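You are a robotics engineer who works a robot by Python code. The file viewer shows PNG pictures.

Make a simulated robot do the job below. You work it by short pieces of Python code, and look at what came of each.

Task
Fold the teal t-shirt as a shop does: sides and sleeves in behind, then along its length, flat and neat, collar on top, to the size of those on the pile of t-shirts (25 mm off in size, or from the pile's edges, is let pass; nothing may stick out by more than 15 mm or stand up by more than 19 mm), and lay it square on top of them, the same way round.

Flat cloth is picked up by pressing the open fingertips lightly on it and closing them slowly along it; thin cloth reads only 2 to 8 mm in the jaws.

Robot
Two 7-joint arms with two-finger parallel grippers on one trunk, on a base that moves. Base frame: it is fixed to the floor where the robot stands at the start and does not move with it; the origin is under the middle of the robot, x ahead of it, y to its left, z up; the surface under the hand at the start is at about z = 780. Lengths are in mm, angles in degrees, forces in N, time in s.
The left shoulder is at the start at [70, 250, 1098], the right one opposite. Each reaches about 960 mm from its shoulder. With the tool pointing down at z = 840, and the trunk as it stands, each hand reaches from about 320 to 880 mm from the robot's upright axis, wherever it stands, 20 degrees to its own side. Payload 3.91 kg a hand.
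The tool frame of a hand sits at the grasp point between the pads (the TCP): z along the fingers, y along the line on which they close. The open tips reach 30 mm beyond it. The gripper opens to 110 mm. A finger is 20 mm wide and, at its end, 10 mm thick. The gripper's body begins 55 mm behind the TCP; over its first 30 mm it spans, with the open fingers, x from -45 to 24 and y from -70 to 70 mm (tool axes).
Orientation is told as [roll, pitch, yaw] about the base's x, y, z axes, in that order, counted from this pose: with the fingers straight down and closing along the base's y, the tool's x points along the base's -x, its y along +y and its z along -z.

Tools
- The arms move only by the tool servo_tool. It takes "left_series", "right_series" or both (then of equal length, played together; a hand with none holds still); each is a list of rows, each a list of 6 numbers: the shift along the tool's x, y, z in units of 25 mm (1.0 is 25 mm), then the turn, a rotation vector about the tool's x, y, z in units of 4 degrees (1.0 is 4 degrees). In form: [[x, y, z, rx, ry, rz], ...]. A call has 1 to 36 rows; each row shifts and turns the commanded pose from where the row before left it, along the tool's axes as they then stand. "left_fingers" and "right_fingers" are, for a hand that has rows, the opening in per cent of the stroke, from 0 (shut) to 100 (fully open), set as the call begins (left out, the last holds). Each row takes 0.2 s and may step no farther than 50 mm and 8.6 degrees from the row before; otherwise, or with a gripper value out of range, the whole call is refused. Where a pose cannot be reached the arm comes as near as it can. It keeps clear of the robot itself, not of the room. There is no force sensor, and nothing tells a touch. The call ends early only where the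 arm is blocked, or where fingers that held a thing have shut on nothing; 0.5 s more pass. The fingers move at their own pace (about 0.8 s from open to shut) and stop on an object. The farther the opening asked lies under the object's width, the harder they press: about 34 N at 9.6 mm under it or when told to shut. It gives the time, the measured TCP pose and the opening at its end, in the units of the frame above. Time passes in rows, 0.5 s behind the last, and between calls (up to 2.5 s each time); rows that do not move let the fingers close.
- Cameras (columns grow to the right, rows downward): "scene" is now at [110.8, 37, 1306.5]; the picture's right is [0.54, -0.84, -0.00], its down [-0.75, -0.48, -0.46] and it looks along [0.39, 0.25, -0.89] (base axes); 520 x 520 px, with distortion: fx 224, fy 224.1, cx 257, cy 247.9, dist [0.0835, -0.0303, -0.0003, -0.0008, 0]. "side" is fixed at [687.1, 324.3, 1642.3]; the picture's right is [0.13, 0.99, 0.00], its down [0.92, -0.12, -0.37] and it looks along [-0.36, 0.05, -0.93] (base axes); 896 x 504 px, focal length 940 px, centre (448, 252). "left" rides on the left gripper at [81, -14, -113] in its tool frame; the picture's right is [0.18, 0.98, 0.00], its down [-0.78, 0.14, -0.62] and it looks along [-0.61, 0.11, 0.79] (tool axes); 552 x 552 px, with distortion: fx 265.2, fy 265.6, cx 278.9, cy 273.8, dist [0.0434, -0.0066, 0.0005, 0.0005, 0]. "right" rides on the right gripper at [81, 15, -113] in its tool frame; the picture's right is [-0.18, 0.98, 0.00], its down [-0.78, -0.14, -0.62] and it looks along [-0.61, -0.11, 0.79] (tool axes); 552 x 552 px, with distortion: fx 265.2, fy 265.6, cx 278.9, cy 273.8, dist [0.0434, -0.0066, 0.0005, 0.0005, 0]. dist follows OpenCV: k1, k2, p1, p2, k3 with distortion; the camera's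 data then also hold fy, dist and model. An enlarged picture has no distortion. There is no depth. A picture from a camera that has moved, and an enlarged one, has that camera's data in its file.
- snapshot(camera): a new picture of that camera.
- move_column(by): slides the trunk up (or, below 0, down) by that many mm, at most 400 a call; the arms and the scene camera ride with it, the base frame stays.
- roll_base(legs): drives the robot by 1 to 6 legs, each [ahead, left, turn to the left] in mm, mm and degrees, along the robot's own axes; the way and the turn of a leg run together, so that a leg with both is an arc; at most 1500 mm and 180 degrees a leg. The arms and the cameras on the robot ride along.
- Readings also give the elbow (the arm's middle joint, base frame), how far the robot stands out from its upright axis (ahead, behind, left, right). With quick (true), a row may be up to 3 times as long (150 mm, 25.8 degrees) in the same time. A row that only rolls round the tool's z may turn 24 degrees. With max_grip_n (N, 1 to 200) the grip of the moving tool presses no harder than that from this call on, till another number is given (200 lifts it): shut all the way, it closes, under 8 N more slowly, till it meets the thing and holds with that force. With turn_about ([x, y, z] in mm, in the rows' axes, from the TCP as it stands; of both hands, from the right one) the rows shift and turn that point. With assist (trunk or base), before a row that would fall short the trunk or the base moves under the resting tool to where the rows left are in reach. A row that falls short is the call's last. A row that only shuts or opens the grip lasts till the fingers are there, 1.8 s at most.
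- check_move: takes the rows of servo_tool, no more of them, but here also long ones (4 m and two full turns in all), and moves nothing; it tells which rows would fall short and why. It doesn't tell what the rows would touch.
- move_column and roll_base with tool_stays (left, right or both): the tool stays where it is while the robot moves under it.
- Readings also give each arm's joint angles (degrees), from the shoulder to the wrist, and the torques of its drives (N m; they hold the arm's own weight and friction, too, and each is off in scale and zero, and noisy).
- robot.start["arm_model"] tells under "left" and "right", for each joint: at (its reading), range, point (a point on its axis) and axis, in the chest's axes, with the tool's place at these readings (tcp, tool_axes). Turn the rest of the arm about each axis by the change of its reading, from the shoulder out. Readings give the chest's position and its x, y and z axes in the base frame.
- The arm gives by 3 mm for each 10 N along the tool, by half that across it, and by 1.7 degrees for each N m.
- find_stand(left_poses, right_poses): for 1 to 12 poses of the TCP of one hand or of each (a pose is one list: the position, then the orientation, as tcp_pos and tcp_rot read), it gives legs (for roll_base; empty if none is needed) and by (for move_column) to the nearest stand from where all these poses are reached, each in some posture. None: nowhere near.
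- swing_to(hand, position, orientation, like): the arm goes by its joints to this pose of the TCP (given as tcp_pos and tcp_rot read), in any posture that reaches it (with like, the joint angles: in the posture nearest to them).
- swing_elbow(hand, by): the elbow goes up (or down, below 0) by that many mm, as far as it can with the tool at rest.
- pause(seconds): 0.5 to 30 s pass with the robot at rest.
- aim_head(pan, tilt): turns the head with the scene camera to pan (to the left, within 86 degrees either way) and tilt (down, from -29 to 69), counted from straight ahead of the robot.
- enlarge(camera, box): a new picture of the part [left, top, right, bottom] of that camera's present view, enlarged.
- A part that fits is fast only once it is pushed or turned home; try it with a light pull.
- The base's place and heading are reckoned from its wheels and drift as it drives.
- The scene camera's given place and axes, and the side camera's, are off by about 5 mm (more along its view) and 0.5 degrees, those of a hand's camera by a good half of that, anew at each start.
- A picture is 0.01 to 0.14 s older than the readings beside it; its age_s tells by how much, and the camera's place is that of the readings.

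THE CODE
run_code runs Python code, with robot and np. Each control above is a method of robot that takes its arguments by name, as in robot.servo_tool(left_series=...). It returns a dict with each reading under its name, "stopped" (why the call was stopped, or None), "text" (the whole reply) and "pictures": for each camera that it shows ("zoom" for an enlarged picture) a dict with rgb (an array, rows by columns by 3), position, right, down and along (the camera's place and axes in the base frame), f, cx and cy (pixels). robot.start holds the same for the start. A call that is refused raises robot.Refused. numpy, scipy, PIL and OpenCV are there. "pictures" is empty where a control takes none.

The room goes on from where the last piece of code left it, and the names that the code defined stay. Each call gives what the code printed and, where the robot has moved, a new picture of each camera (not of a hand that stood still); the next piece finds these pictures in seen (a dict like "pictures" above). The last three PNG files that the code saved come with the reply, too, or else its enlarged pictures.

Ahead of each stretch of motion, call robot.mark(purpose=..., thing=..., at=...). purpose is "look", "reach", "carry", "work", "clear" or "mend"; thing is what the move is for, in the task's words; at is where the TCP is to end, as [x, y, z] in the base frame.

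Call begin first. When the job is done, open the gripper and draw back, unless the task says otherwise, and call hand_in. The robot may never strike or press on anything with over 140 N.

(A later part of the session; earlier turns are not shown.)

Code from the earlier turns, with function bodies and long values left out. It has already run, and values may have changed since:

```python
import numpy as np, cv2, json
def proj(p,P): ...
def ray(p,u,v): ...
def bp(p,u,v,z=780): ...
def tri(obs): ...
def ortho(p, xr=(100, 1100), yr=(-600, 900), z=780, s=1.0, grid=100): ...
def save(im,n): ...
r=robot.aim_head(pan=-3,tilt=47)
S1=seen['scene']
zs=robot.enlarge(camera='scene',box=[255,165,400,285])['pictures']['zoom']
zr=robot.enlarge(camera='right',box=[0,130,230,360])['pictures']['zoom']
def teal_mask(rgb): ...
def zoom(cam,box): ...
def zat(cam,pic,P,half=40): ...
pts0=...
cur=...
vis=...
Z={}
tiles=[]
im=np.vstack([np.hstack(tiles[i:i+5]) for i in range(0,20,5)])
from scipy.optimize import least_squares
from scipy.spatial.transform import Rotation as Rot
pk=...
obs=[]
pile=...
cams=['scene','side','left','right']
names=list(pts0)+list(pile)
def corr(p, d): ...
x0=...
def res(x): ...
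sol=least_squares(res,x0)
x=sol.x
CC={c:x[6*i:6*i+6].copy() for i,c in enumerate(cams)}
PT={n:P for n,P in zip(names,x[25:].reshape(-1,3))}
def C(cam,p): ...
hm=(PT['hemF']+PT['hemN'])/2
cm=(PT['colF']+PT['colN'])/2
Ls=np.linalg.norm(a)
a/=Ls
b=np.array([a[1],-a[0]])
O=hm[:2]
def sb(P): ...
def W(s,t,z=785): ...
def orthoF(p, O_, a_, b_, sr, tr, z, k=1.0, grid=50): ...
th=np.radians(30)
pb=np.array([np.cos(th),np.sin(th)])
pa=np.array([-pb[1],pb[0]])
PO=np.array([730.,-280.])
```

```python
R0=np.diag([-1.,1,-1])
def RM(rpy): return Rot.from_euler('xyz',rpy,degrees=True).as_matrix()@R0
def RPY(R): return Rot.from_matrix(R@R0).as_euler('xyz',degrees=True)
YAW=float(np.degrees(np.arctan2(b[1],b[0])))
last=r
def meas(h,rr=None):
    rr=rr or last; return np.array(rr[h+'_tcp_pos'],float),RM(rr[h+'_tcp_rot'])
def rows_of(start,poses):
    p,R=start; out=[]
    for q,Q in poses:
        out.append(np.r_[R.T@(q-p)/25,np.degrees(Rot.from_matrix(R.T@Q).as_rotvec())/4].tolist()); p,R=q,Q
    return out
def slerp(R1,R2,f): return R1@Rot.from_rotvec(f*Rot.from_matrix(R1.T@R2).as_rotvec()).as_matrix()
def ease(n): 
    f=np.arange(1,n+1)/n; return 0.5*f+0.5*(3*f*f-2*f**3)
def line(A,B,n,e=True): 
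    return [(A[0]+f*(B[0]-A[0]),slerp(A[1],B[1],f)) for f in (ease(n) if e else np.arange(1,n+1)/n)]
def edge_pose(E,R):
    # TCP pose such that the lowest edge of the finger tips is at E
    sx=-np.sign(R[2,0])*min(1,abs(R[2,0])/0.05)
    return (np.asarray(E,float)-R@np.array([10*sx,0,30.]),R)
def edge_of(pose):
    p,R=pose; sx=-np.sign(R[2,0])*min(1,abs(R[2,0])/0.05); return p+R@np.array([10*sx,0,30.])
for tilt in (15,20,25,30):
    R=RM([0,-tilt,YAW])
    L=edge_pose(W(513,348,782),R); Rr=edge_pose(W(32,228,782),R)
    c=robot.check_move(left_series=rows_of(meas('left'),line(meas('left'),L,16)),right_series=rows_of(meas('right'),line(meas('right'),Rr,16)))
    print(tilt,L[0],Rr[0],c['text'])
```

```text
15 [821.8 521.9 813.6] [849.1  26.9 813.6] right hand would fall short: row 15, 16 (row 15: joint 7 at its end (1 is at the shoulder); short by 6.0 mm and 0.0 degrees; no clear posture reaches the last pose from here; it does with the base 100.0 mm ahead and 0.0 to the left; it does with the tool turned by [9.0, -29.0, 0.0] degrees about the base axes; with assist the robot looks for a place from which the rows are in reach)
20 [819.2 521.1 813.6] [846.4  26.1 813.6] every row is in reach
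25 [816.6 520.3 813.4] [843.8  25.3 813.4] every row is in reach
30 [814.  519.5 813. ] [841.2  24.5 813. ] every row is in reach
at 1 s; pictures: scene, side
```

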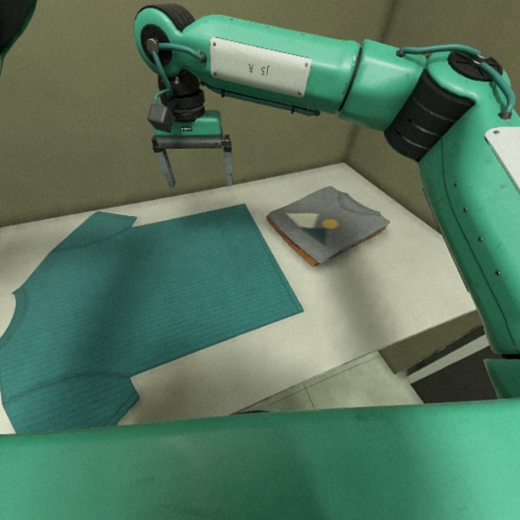

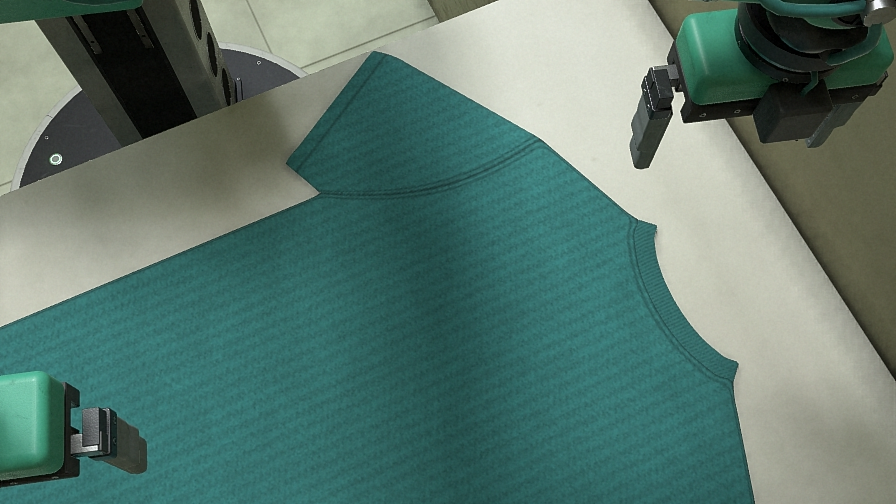

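```python
cmd={'left':meas('left'),'right':meas('right')}
def show(rr):
    print('t',rr['t'],'stopped',rr['stopped'],'chest',rr['chest position'],'base',rr['robot x, y, heading'])
    for h in ('left','right'):
        m=meas(h,rr); E=edge_of(m)
        print(h,'tcp',m[0],rr[h+'_tcp_rot'],'w',rr[h+'_grip_width'],'edge s,t,z',sb(E),round(E[2],1),'err',m[0]-cmd[h][0])
        print('    q',rr[h+'_joint angles'],'tq',rr[h+'_joint torques'],'elb',rr[h+'_elbow'])
def go(L=None,Rr=None,lf=None,rf=None,check=False,quiet=False,**kw):
    global last
    args={}
    if L is not None: args['left_series']=rows_of(cmd['left'],L)
    if Rr is not None: args['right_series']=rows_of(cmd['right'],Rr)
    if check: return robot.check_move(**args)['text']
    if lf is not None: args['left_fingers']=lf
    if rf is not None: args['right_fingers']=rf
    rr=robot.servo_tool(**args,**kw); last=rr
    if L is not None: cmd['left']=L[-1]
    if Rr is not None: cmd['right']=Rr[-1]
    if not quiet: show(rr)
    elif rr['stopped']: print('STOPPED',rr['stopped'])
    return rr
def arc(t0,tf,z0,z1,hf,f):
    # grasp point path over the fold line tf; f in 0..1
    d=t0-tf; th=np.pi*f; c=np.cos(th); s_=np.sin(th)
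    k=(abs(c)**1.6+abs(s_)**1.6)**(-1/1.6)
    return tf+d*c*k, z0+(z1-z0)*f+hf*abs(d)*s_*k
R25=RM([0,-25,YAW])
L1=edge_pose(W(513,335,850),R25); R1=edge_pose(W(32,215,850),R25)
Lp=line(cmd['left'],L1,14); Rp=line(cmd['right'],R1,14)
Lf=[];Rf=[]
for f in np.linspace(0,1,14):
    R=RM([0,-25-15*f,YAW])
    t,z=arc(348,138,782,800,0.95,f); Lf.append(edge_pose(W(513,t,z),R))
    t,z=arc(228,138,782,800,0.95,f); Rf.append(edge_pose(W(32,t,z),R))
print(go(Lp+Lf,Rp+Rf,check=True))
robot.mark(purpose='reach',thing='teal t-shirt: far sleeve and far hem corner',at=L1[0].tolist())
rr=go(Lp,Rp,lf=42,rf=42)
```

```text
left hand would fall short: row 27, 28 (row 27: joint 4 at its end (1 is at the shoulder); short by 18.0 mm and 1.0 degrees; the last pose is in reach with the trunk moved by 50.0 mm; with assist the robot looks for a place from which the rows are in reach)
t 5.4 stopped None chest [5.7, 0.7, 1097.5] base [-1.1, -3.2, 0.2]
left tcp [803.  516.3 882.8] [0.0, -25.1, 17.3] w 46.6 edge s,t,z [513.2 333.9] 851.4 err [-1.2 -0.2  1.4]
    q [98.9, -4.3, 115.7, 57.2, 84.1, 53.3, 142.3] tq [26.78, 2.15, -4.07, -3.79, 0.15, -0.56, 0.0] elb [467.1, 238.0, 1151.1]
right tcp [830.8  21.4 883.2] [0.1, -25.0, 16.8] w 46.2 edge s,t,z [ 32.1 214.4] 851.8 err [-0.6 -0.1  1.8]
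    q [89.6, 2.2, -97.0, 46.6, -98.3, 62.4, -148.9] tq [36.01, 0.87, 2.69, -2.83, -0.15, -0.09, -0.15] elb [470.0, -246.0, 1092.9]
at 5 s; pictures: scene, right, left, side
```

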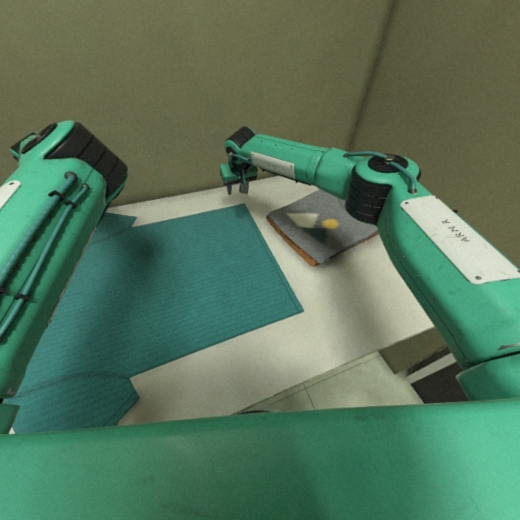

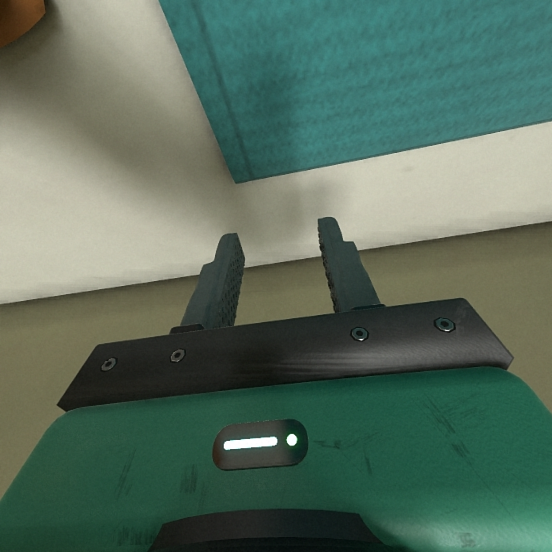

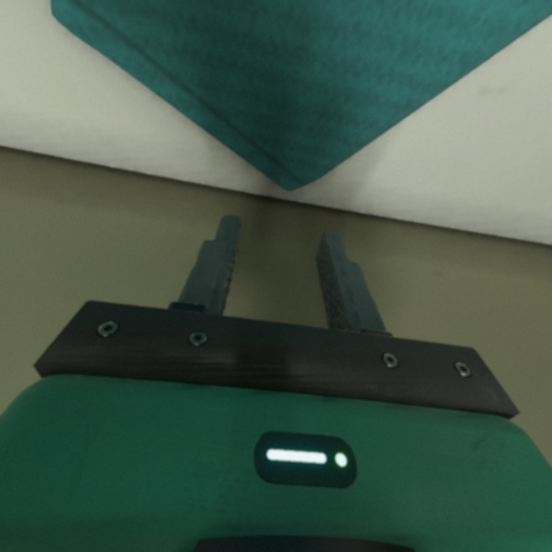

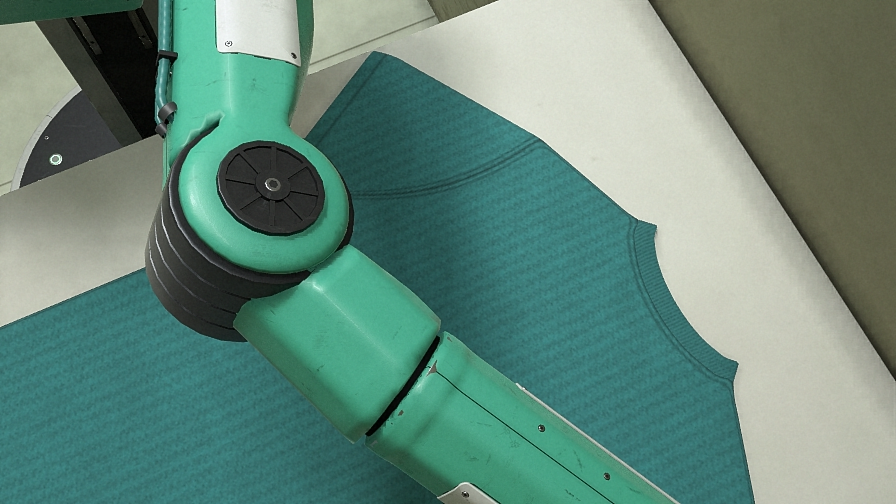

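```python
H1={h:seen[h] for h in ('left','right')}
def overlay_tips(h,p,rr=None,im=None):
    rr=rr or last; P,R=meas(h,rr); w=rr[h+'_grip_width']; im=p['rgb'].copy() if im is None else im
    for sy in (-1,1):
        q=np.array([P+R@np.array([x,sy*(w/2+y),30]) for x,y in ((10,0),(10,10),(-10,10),(-10,0))])
        cv2.polylines(im,[np.round(proj(p,q)*8).astype(np.int32)],True,(255,0,0),1,cv2.LINE_AA,3)
    return im
zl=zoom('left',[200,130,360,290]); zr2=zoom('right',[200,130,360,290])
save(np.hstack([overlay_tips('left',C('left',zl)),overlay_tips('right',C('right',zr2))]),'a.png')
save(np.hstack([orthoF(C('left',H1['left']),O,a,b,(370,670),(200,420),785,2,20),orthoF(C('right',H1['right']),O,a,b,(-100,200),(130,350),785,2,20)]),'b.png')
```

```text
at 5 s; pictures: a.png, b.png
```

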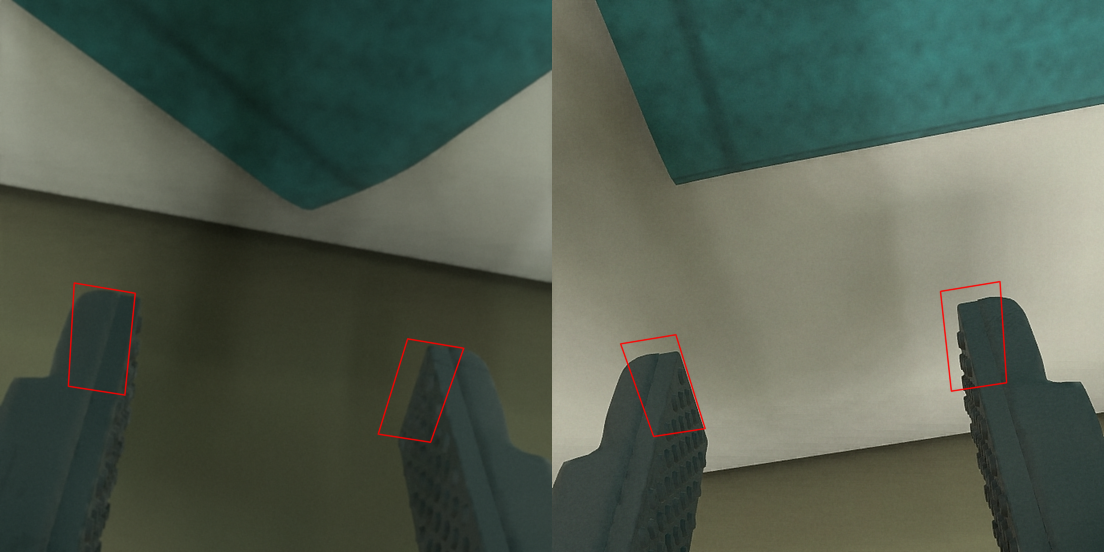

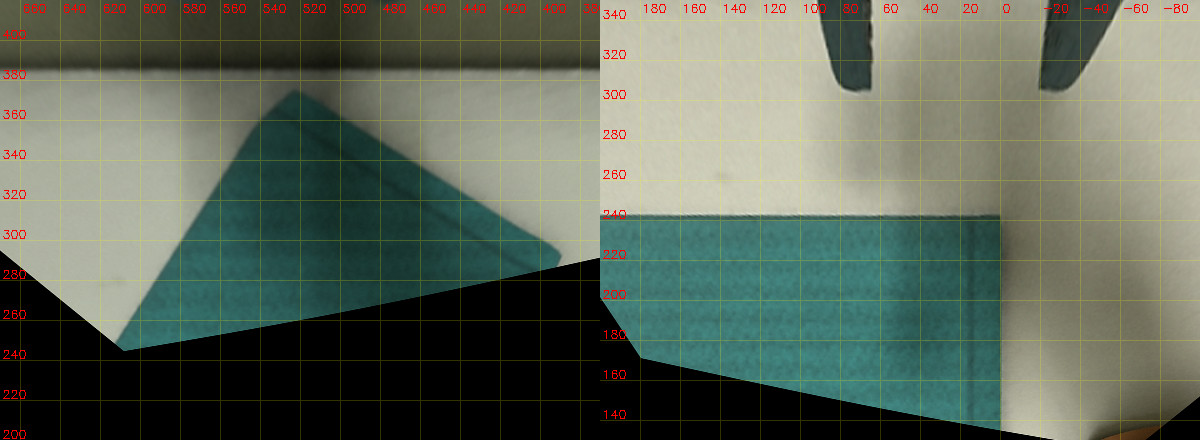

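```python
L2=edge_pose(W(512,349,791),R25); R2=edge_pose(W(34,229,791),R25)
robot.mark(purpose='reach',thing='teal t-shirt: far sleeve and far hem corner',at=L2[0].tolist())
rr=go(line(cmd['left'],L2,4),line(cmd['right'],R2,4))
H2={h:rr['pictures'][h] for h in ('left','right')}
zl2=zoom('left',[200,160,360,320]); zr3=zoom('right',[180,160,340,320])
save(np.hstack([overlay_tips('left',C('left',zl2)),overlay_tips('right',C('right',zr3))]),'a.png')
```

```text
t 6.7 stopped None chest [5.9, 0.8, 1098.6] base [-1.1, -3.2, 0.2]
left tcp [817.  519.4 823.1] [0.0, -25.0, 17.3] w 46.6 edge s,t,z [512.  348.1] 791.7 err [-0.8 -0.2  0.7]
    q [93.0, -1.1, 117.5, 49.8, 84.0, 49.6, 145.4] tq [26.95, 2.84, -3.5, -3.85, 0.24, -0.67, -0.06] elb [470.2, 260.1, 1111.0]
right tcp [844.2  27.4 823.6] [0.1, -25.0, 16.8] w 46.2 edge s,t,z [ 33.9 229. ] 792.2 err [ 0.  -0.1  1.2]
    q [84.3, -2.5, -97.6, 36.6, -98.6, 58.0, -153.7] tq [36.97, 0.45, 1.48, -2.32, -0.2, -0.18, -0.13] elb [466.9, -212.9, 1057.2]
Traceback (most recent call last):
  File "code12", line 5, in <module>
    H2={h:rr['pictures'][h] for h in ('left','right')}
          ~~~~~~~~~~~~~~^^^
KeyError: 'left'
at 7 s; pictures: scene, right, left, side
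```

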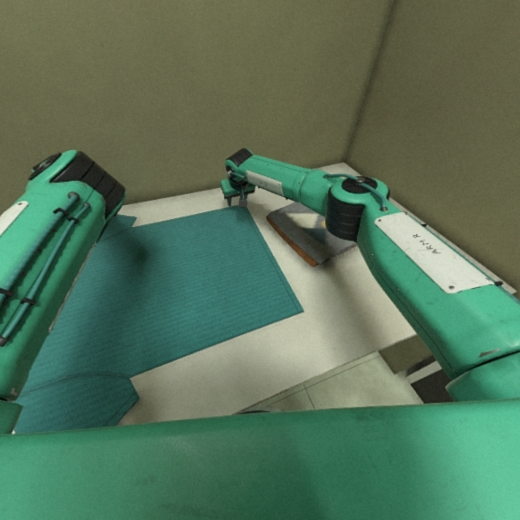

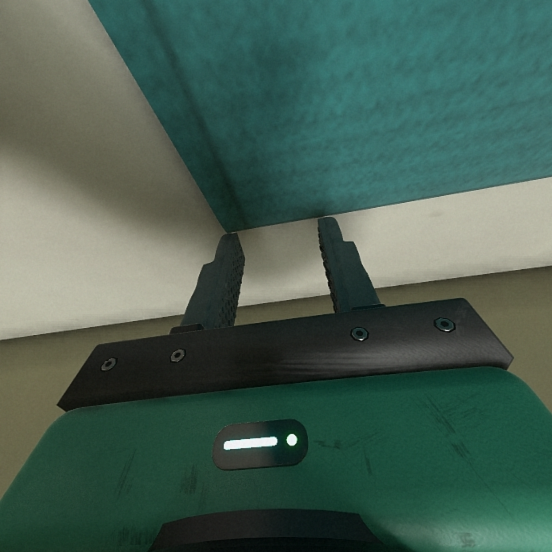

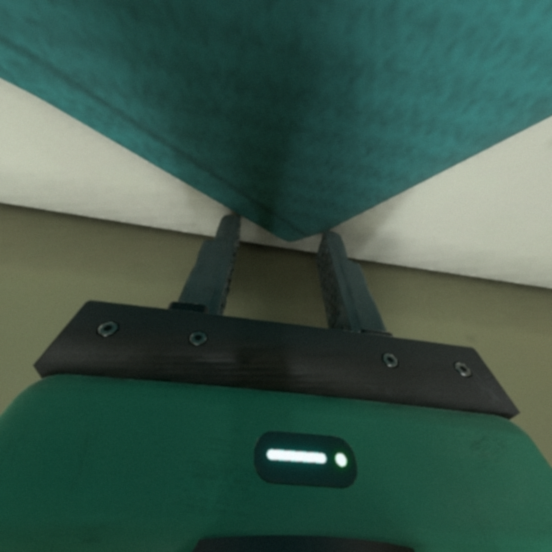

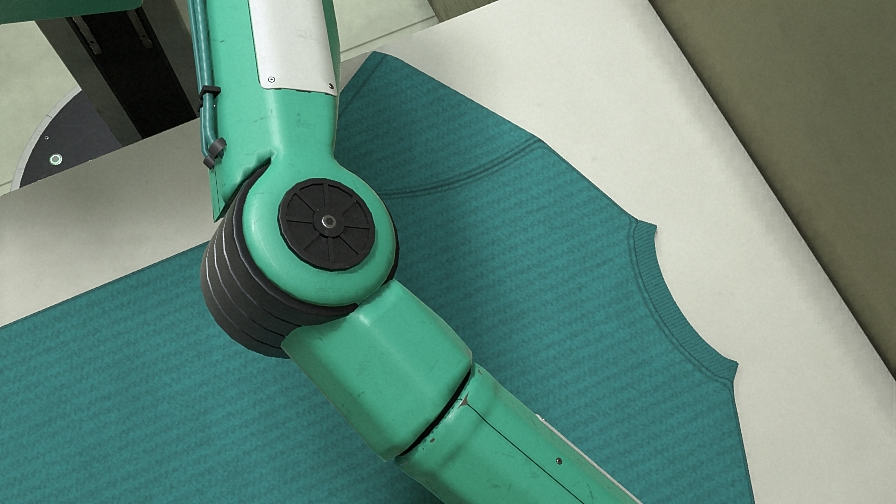

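```python
H2={h:seen[h] for h in ('left','right')}
# hand-eye touch-up from the finger tips
CC['left']=np.array([-0.8,-0.5,0,0,-0.1,0]); CC['right']=np.array([-1.0,-1.2,0,0.1,-0.1,0])
zl2=zoom('left',[200,160,360,320]); zr3=zoom('right',[180,160,340,320])
save(np.hstack([overlay_tips('left',C('left',zl2)),overlay_tips('right',C('right',zr3))]),'a.png')
def zscan(p1,p2,sr,tr,zs_):
    out=[]
    for z in zs_:
        A=orthoF(p1,O,a,b,sr,tr,z,2,0).astype(np.float32).mean(2); B=orthoF(p2,O,a,b,sr,tr,z,2,0).astype(np.float32).mean(2)
        f=lambda I:(lambda J:cv2.GaussianBlur(J,(0,0),1.2)-cv2.GaussianBlur(J,(0,0),6))(np.log(I+5))
        A=f(A);B=f(B); out.append((A*B).sum()/np.sqrt((A*A).sum()*(B*B).sum()))
    return np.array(out)
zz=np.arange(772,794,1.)
for h,sr,tr in (('left',(470,550),(295,345)),('right',(10,100),(180,230))):
    sc=zscan(C(h,H1[h]),C(h,H2[h]),sr,tr,zz); print(h,zz[sc.argmax()],np.round(sc*100))
print(tri([(C('left',zl),310,209),(C('left',H2['left']),290,240)]))
print(tri([(C('right',zr2),677-552,184),(C('right',H2['right']),229,232)]))
```

```text
left 788.0 [-4. -2. -1.  2.  6. 10. 16. 21. 28. 37. 46. 56. 65. 74. 79. 84. 85. 83. 77. 69. 59. 48.]
right 782.0 [35. 41. 45. 50. 56. 62. 67. 71. 74. 77. 78. 76. 73. 68. 61. 53. 45. 37. 25. 12.  4. -6.]
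(array([846.8, 539.1, 781.4]), [0.4542757853358574, 0.4542757853358308])
(array([876.4,  -1.2, 776.6]), [0.4916912506553453, 0.4916912506553383])
at 7 s; pictures: a.png
```

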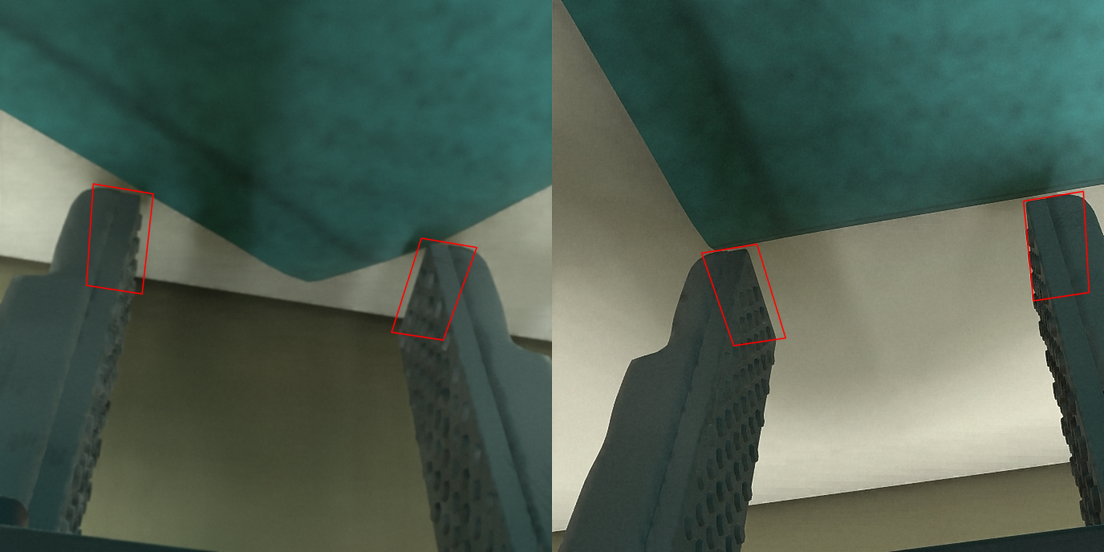

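```python
L3=edge_pose(W(512,349,780),R25); R3=edge_pose(W(34,229,779),R25)
robot.mark(purpose='reach',thing='teal t-shirt: far sleeve and far hem corner',at=L3[0].tolist())
rr=go(line(cmd['left'],L3,3),line(cmd['right'],R3,3))
```

```text
t 7.9 stopped None chest [5.8, 0.9, 1098.6] base [-1.1, -3.2, 0.2]
left tcp [817.2 519.9 812.9] [0.0, -25.1, 17.3] w 46.6 edge s,t,z [512.4 348.5] 781.5 err [-0.6  0.3  1.5]
    q [92.1, -0.7, 117.8, 49.0, 84.4, 49.0, 145.4] tq [26.73, 2.62, -3.22, -3.1, 0.11, -0.43, -0.03] elb [470.0, 263.0, 1103.9]
right tcp [844.5  27.6 811.3] [0.1, -24.9, 16.8] w 46.2 edge s,t,z [ 34.  229.3] 779.9 err [0.3 0.1 0.9]
    q [83.3, -3.0, -97.7, 35.4, -98.7, 57.1, -154.2] tq [36.36, 0.17, 1.41, -2.06, -0.2, -0.17, -0.11] elb [465.2, -209.1, 1049.8]
at 8 s; pictures: scene, right, left, side
```

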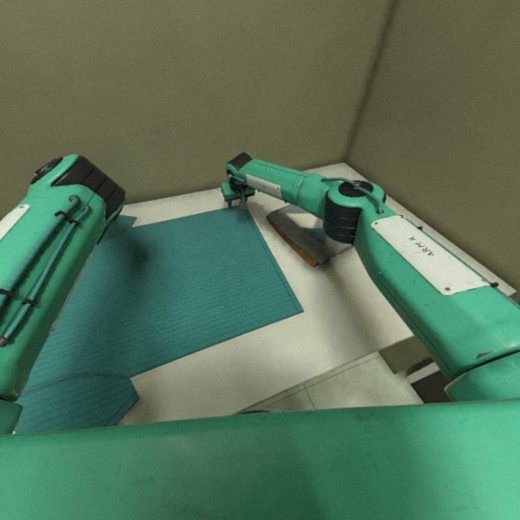

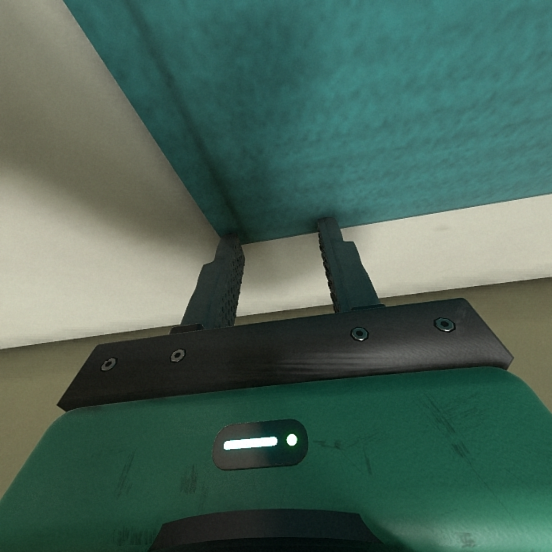

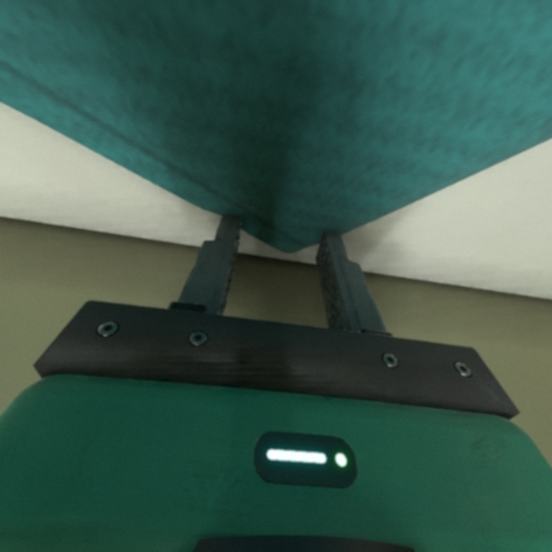

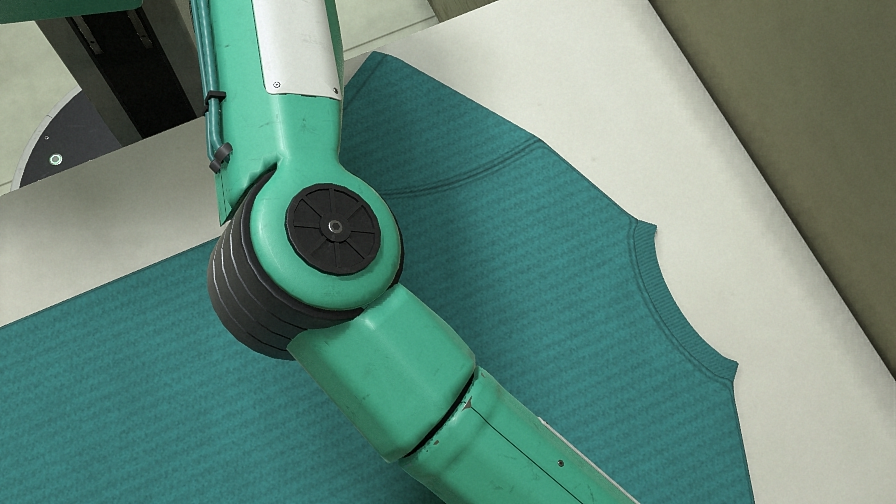

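```python
L3=edge_pose(W(512,349,776.5),R25); R3=edge_pose(W(34,229,775.5),R25)
rr=go(line(cmd['left'],L3,2),line(cmd['right'],R3,2))
```

```text
t 8.5 stopped None chest [4.7, 0.6, 1099.0] base [-1.1, -3.2, 0.2]
left tcp [817.3 519.9 812.4] [-0.1, -25.2, 17.4] w 46.6 edge s,t,z [512.4 348.7] 781.0 err [-0.5  0.3  4.5]
    q [91.8, -0.5, 117.8, 48.6, 84.5, 48.9, 145.6] tq [22.73, 3.08, -1.81, -3.1, -0.08, -0.06, -0.11] elb [469.8, 264.0, 1103.0]
right tcp [843.6  27.4 809.6] [0.0, -25.1, 16.9] w 46.2 edge s,t,z [ 34.  228.5] 778.2 err [-0.6 -0.1  2.7]
    q [83.1, -3.1, -97.8, 35.3, -98.8, 56.8, -154.1] tq [33.62, 0.14, 0.93, -1.92, -0.08, 0.05, -0.13] elb [465.1, -209.0, 1049.0]
at 9 s; pictures: scene, side
```

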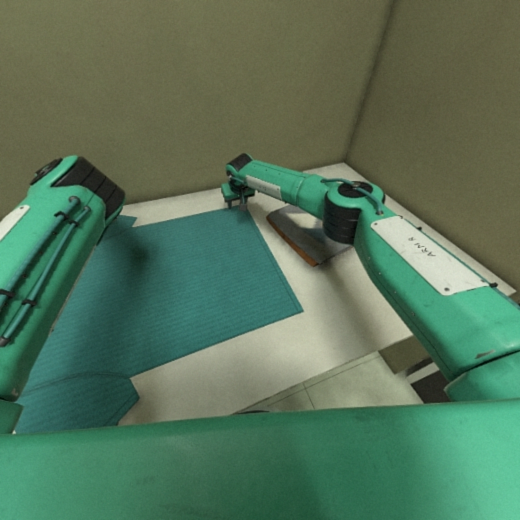

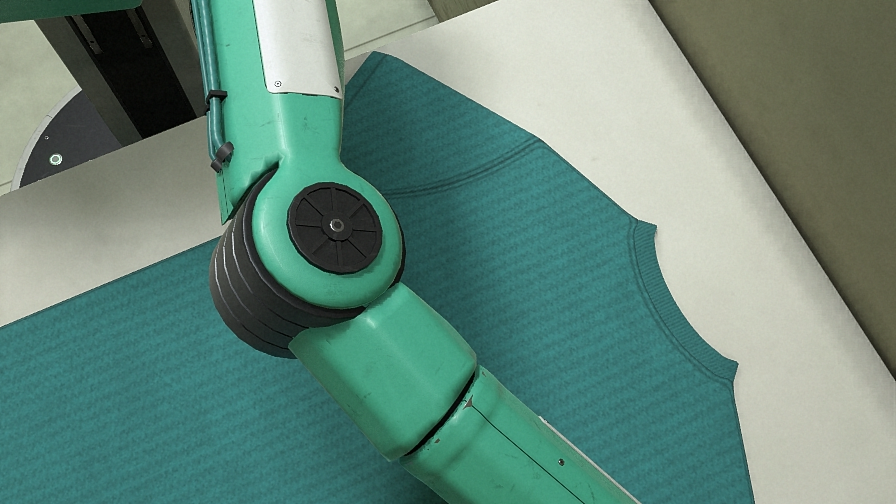

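```python
def hold(h,n=1): return [cmd[h]]*n
rr=go(hold('left',1),hold('right',1),lf=0,rf=0,max_grip_n=7)
print(rr['text'][:300])
zl=zoom('left',[200,140,360,300]); zr2=zoom('right',[200,140,360,300])
save(np.hstack([zl['rgb'],zr2['rgb']]),'a.png')
```

```text
t 11.7 stopped None chest [4.4, 0.4, 1098.8] base [-1.1, -3.2, 0.2]
left tcp [817.3 519.  812.3] [0.0, -25.2, 17.1] w 3.7 edge s,t,z [511.5 348.4] 780.9 err [-0.5 -0.6  4.4]
    q [91.8, -0.6, 117.7, 48.7, 84.6, 48.8, 145.2] tq [22.91, 3.69, -1.98, -2.22, -0.15, -0.12, -0.07] elb [470.0, 263.1, 1101.9]
right tcp [843.3  26.7 809.8] [0.0, -25.2, 17.2] w 4.4 edge s,t,z [ 33.5 228.1] 778.4 err [-0.9 -0.8  2.9]
    q [83.1, -2.9, -97.9, 35.5, -98.9, 56.7, -154.3] tq [32.18, 0.31, 0.46, -2.5, -0.15, 0.11, -0.16] elb [464.9, -209.9, 1047.9]
t: 11.7
left_tcp_pos: [817.3, 519.0, 812.3]
left_tcp_rot: [0.0, -25.2, 17.1]
left_grip_width: 3.7
left_joint angles: [91.8, -0.6, 117.7, 48.7, 84.6, 48.8, 145.2]
left_joint torques: [22.91, 3.69, -1.98, -2.22, -0.15, -0.12, -0.07]
left_elbow: [470.0, 263.1, 1101.9]
right_tcp_pos: [843.3, 26.7, 809.8
at 12 s; pictures: scene, right, left, side, a.png
```

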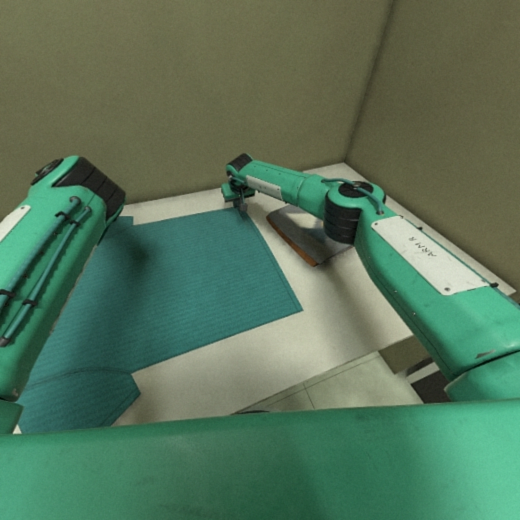

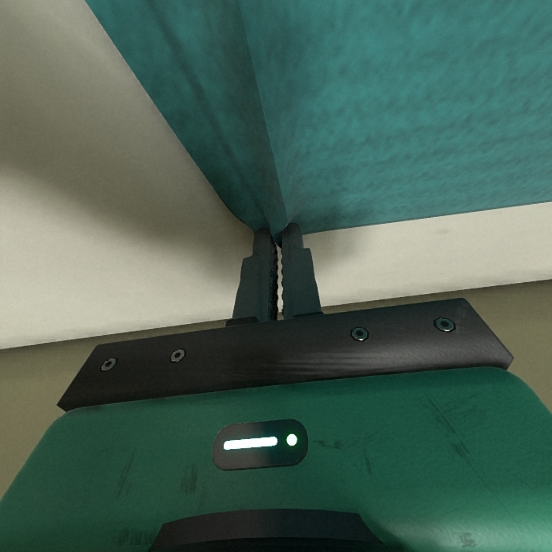

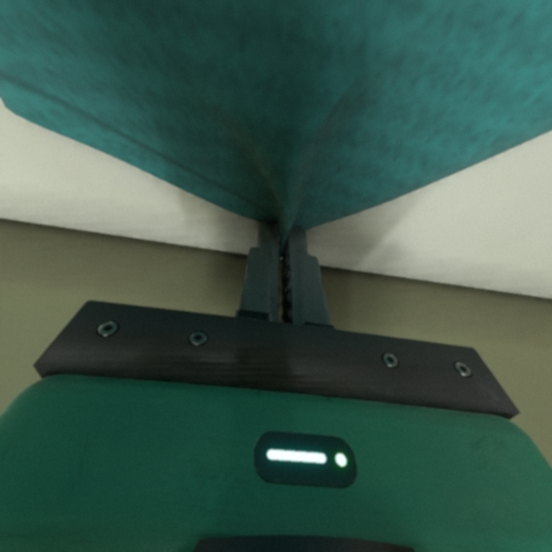

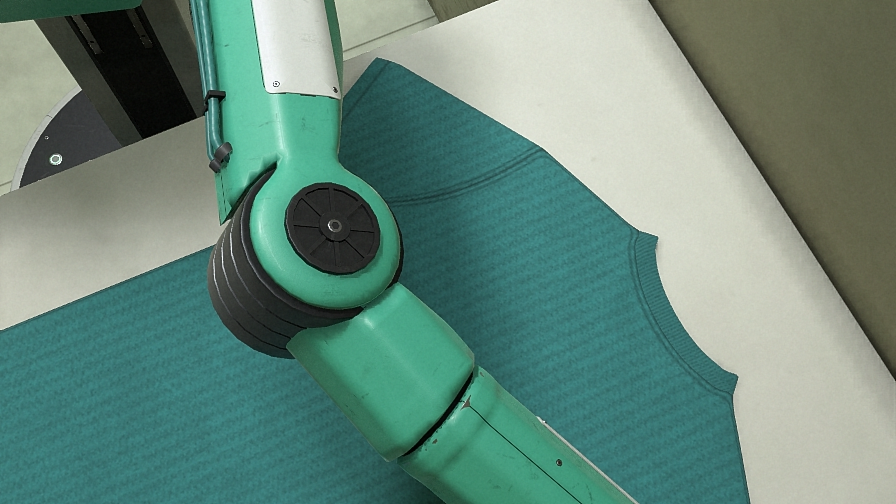

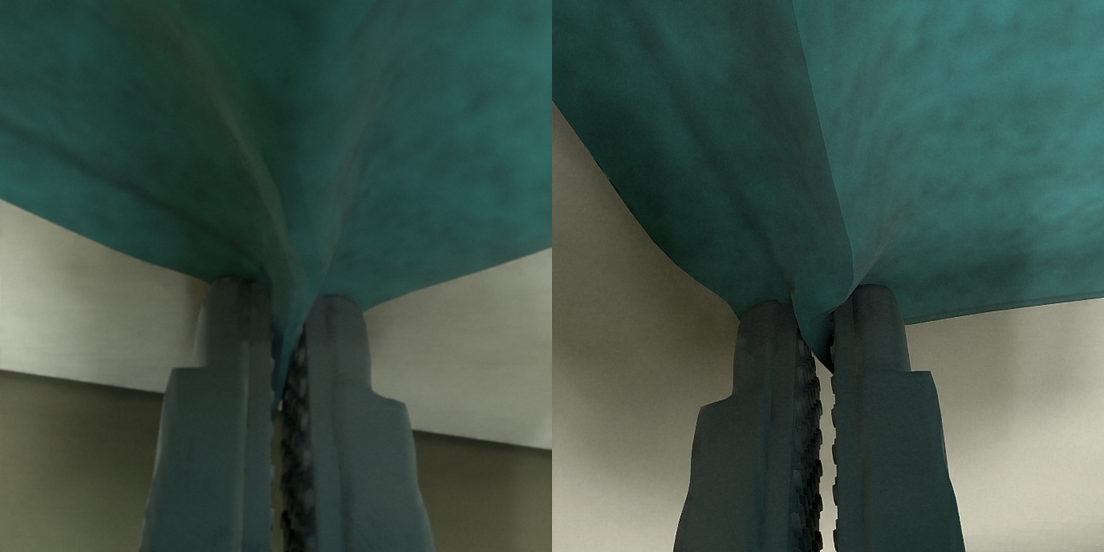

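```python
def snap(c): return robot.snapshot(camera=c)['pictures'][c]
sd=snap('side'); sc=snap('scene')
for n,(u0,v0),(u1,v1) in (('colN',(657,226),(657,236)),('colF',(738,363),(737,376)),('slvN1',(376,52),(378,58)),('shN',(540,139),(543,147))):
    print(n,sb(bp(C('side',sd),u0,v0,783)),sb(bp(C('side',sd),u1,v1,783)))
save(np.vstack([orthoF(C('side',sd),O,a,b,(-100,800),(-420,200),783,1.2,50)]),'a.png')
zc=zoom('scene',[80,150,340,410])
save(orthoF(C('scene',zc),O,a,b,(-100,800),(-420,420),783,1.2,50),'b.png')
```

```text
colN [702.  -76.7] [696.7 -67.4]
colF [702.   76.2] [694.7  86.4]
slvN1 [ 530.2 -378. ] [ 529.2 -370.3]
shN [ 641.2 -211.5] [ 639.8 -202.1]
at 12 s; pictures: a.png, b.png
```

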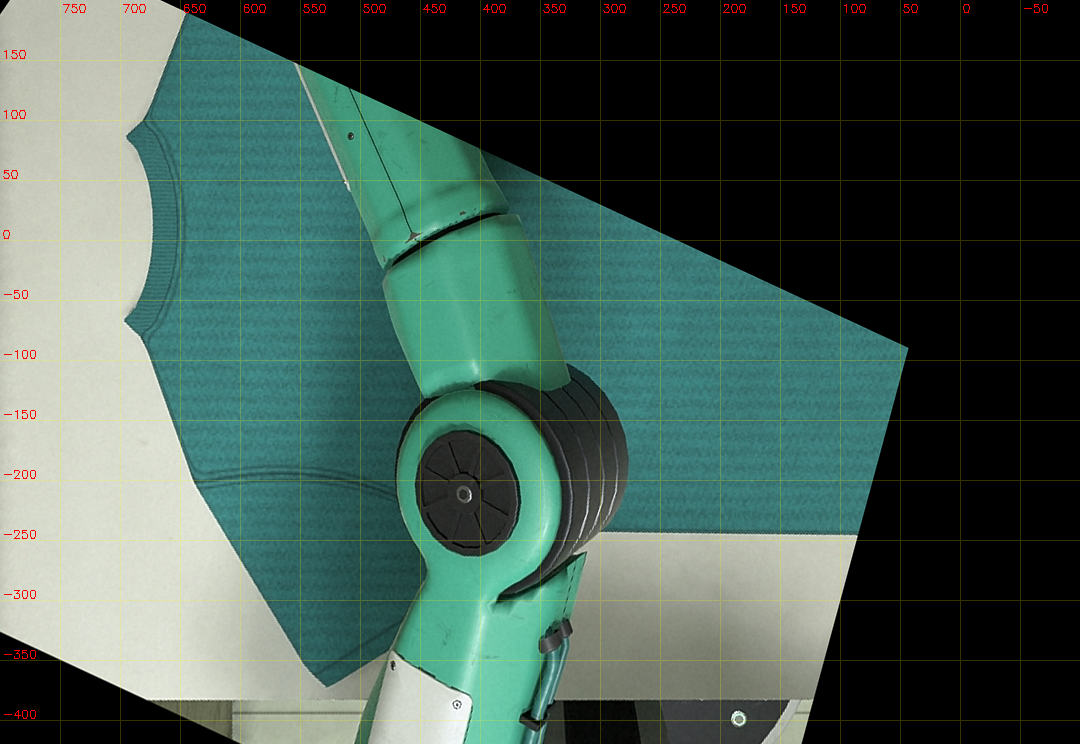

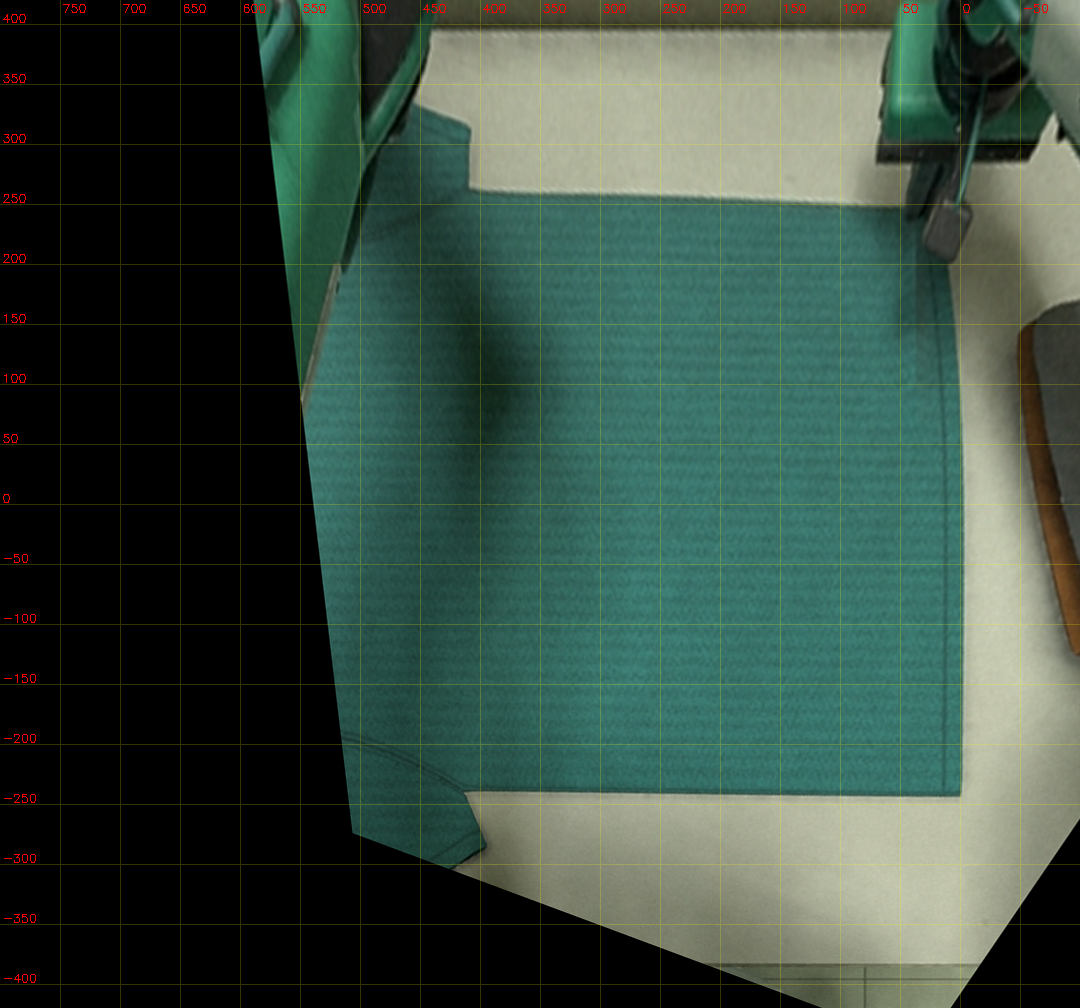

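```python
def arc2(t0,tf,t1,z0,z1,h,f,pw=1.6):
    th=np.pi*f; c=np.cos(th); s_=np.sin(th); k=(abs(c)**pw+abs(s_)**pw)**(-1/pw)
    t=tf+(t0-tf)*c*k if c>0 else tf-(t1-tf)*c*k
    return t, z0+(z1-z0)*f+h*s_*k
def farfold(f):
    R=RM([0,-25-15*f,YAW])
    t,z=arc2(349,145,-60,779,795,190,f); L=edge_pose(W(512+2*f,t,z),R)
    t,z=arc2(229,139,54,777,793,80,f); Q=edge_pose(W(34+16*min(1,2*f),t,z),R)
    return L,Q
ps=[farfold(f) for f in 0.5*ease(11)]
robot.mark(purpose='work',thing='teal t-shirt: fold far side and sleeve in',at=farfold(1)[0][0].tolist())
rr=go([p[0] for p in ps],[p[1] for p in ps],lf=0,rf=0,max_grip_n=200)
```

```text
t 14.7 stopped None chest [4.7, 0.3, 1097.5] base [-1.1, -3.2, 0.2]
left tcp [ 617.8  457.7 1008.8] [0.1, -32.5, 17.2] w 3.7 edge s,t,z [511.9 143.7] 978.1 err [-0.9 -1.5  1.1]
    q [133.1, -17.8, 131.5, 108.1, 89.6, 41.6, 108.9] tq [18.75, 2.88, -3.67, -5.23, 0.39, -0.38, -0.04] elb [361.0, 141.9, 1351.0]
right tcp [748.2  13.2 896.2] [0.3, -32.4, 17.3] w 4.4 edge s,t,z [ 48.8 137.1] 865.5 err [-1.3 -1.9  0.5]
    q [93.9, 14.8, -101.9, 78.3, -110.5, 58.6, -125.1] tq [32.56, 0.64, 5.16, -2.98, -0.29, -0.03, -0.16] elb [461.0, -333.1, 1121.0]
at 15 s; pictures: scene, right, left, side
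```

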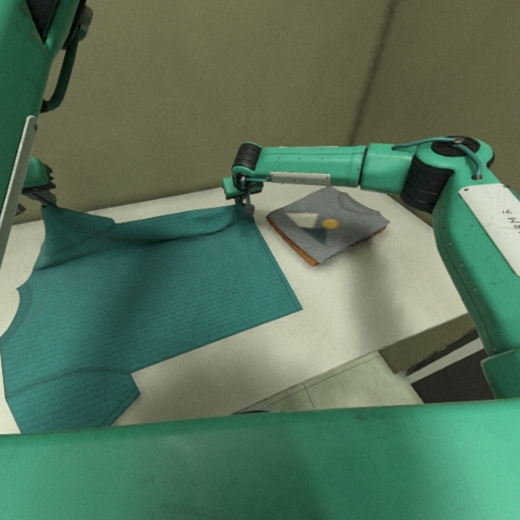

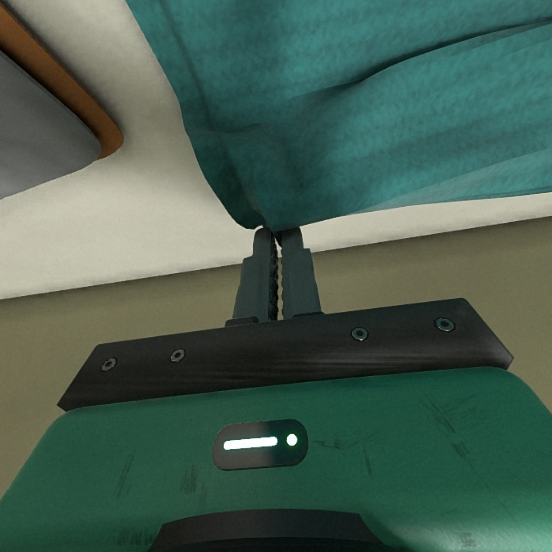

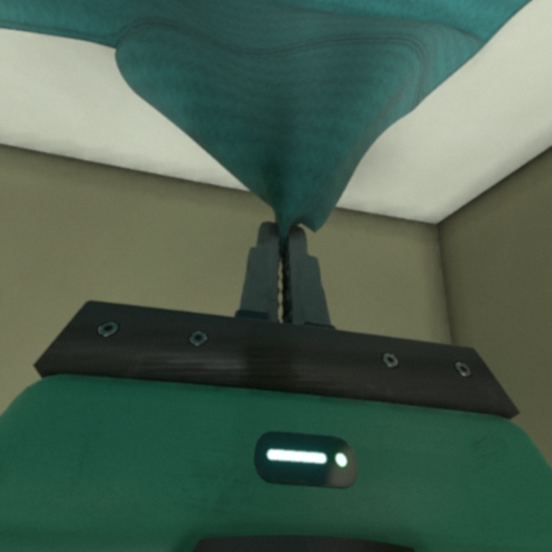

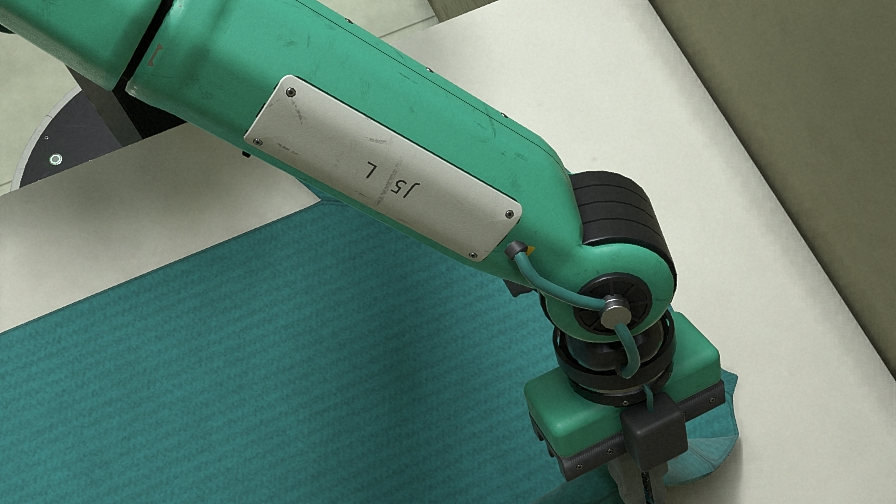

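```python
zc=zoom('scene',[0,130,290,340]); save(zc['rgb'],'a.png')
robot.mark(purpose='work',thing='teal t-shirt: fold far side and sleeve in',at=farfold(1)[0][0].tolist())
rr=robot.move_column(by=200,tool_stays='both'); last=rr; show(rr)
```

```text
t 19.3 stopped None chest [6.1, 0.6, 1298.4] base [-1.1, -3.2, 0.2]
left tcp [ 617.7  458.1 1007.7] [-0.1, -32.6, 17.3] w 3.7 edge s,t,z [512.2 143.7] 977.0 err [-1.  -1.1  0. ]
    q [111.5, -13.1, 137.8, 106.1, 125.7, 38.7, 81.4] tq [22.43, 1.48, -4.04, -2.27, 0.35, -0.13, -0.04] elb [441.1, 171.9, 1429.0]
right tcp [748.6  14.2 895.8] [0.1, -32.7, 17.4] w 4.4 edge s,t,z [ 49.5 137.9] 865.2 err [-0.9 -0.9  0.1]
    q [77.7, 9.7, -108.6, 66.6, -124.5, 45.1, -119.7] tq [33.68, 0.76, 3.94, -0.97, -0.31, 0.08, -0.07] elb [456.9, -299.1, 1207.9]
at 19 s; pictures: scene, side, a.png
```

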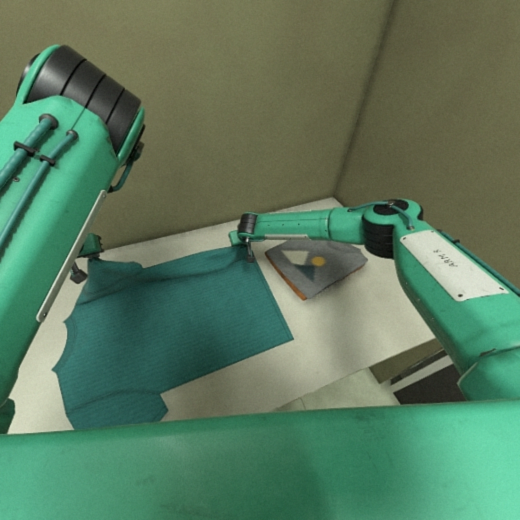

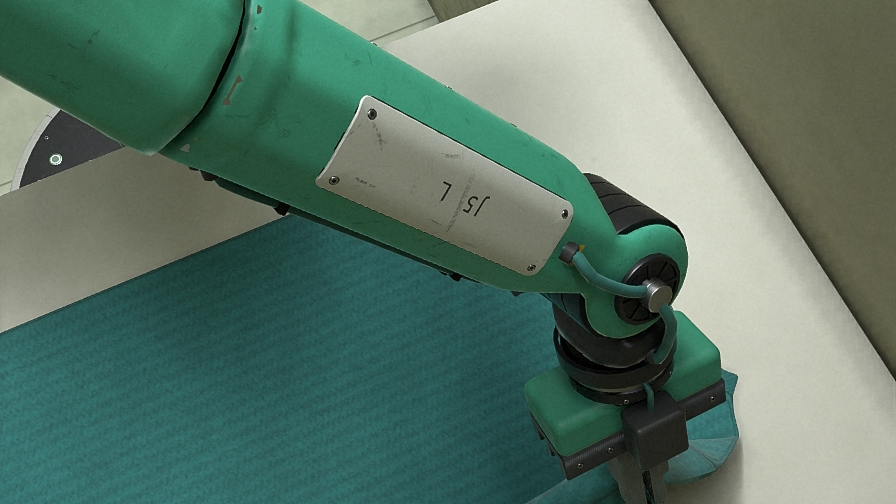

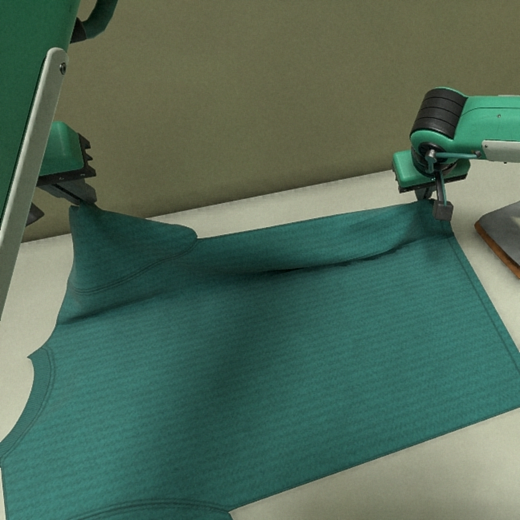

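```python
ps=[farfold(f) for f in 0.5+0.5*ease(12)]
print(go([p[0] for p in ps],[p[1] for p in ps],check=True))
rr=go([p[0] for p in ps],[p[1] for p in ps])
def top(sr=(-100,800),tr=(-420,420),z=783,k=1.2,name='top.png'):
    sc=snap('scene'); q=np.array([W(s_,t,z) for s_ in sr for t in tr]); uv=proj(C('scene',sc),q)
    lo=np.clip(uv.min(0),0,519); hi=np.clip(uv.max(0),0,519)
    zc=zoom('scene',[lo[0],lo[1],hi[0],hi[1]])
    im=orthoF(C('scene',zc),O,a,b,sr,tr,z,k,50); save(im,name); return zc
zc=top(tr=(-400,300))
```

```text
left hand would fall short: row 8, 9, 10, 11, 12 (row 8: joint 2, 5 at its end (1 is at the shoulder); short by 6.0 mm and 0.0 degrees; another posture of the arm reaches the last pose; with assist the robot looks for a place from which the rows are in reach)
t 22.8 stopped None chest [5.5, 0.0, 1295.8] base [-1.1, -3.2, 0.2]
left tcp [455.  409.3 908.2] [0.1, -37.5, 17.1] w 3.7 edge s,t,z [513.6 -23.5] 878.3 err [36.2 10.7 83.8]
    q [91.4, -23.4, 137.8, 127.1, 164.0, 65.5, 60.9] tq [18.25, 2.73, -3.02, 1.27, 0.6, 0.14, -0.07] elb [443.1, 103.0, 1290.9]
right tcp [678.3  -7.4 854.8] [0.4, -38.0, 17.1] w 4.4 edge s,t,z [49.8 67.2] 825.0 err [13.7  3.8 32.4]
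    q [72.9, 17.0, -110.1, 82.0, -147.0, 47.4, -100.7] tq [29.23, 0.45, 4.16, 0.25, -0.34, 0.26, -0.12] elb [439.0, -349.1, 1176.0]
at 23 s; pictures: scene, right, left, side, top.png
```

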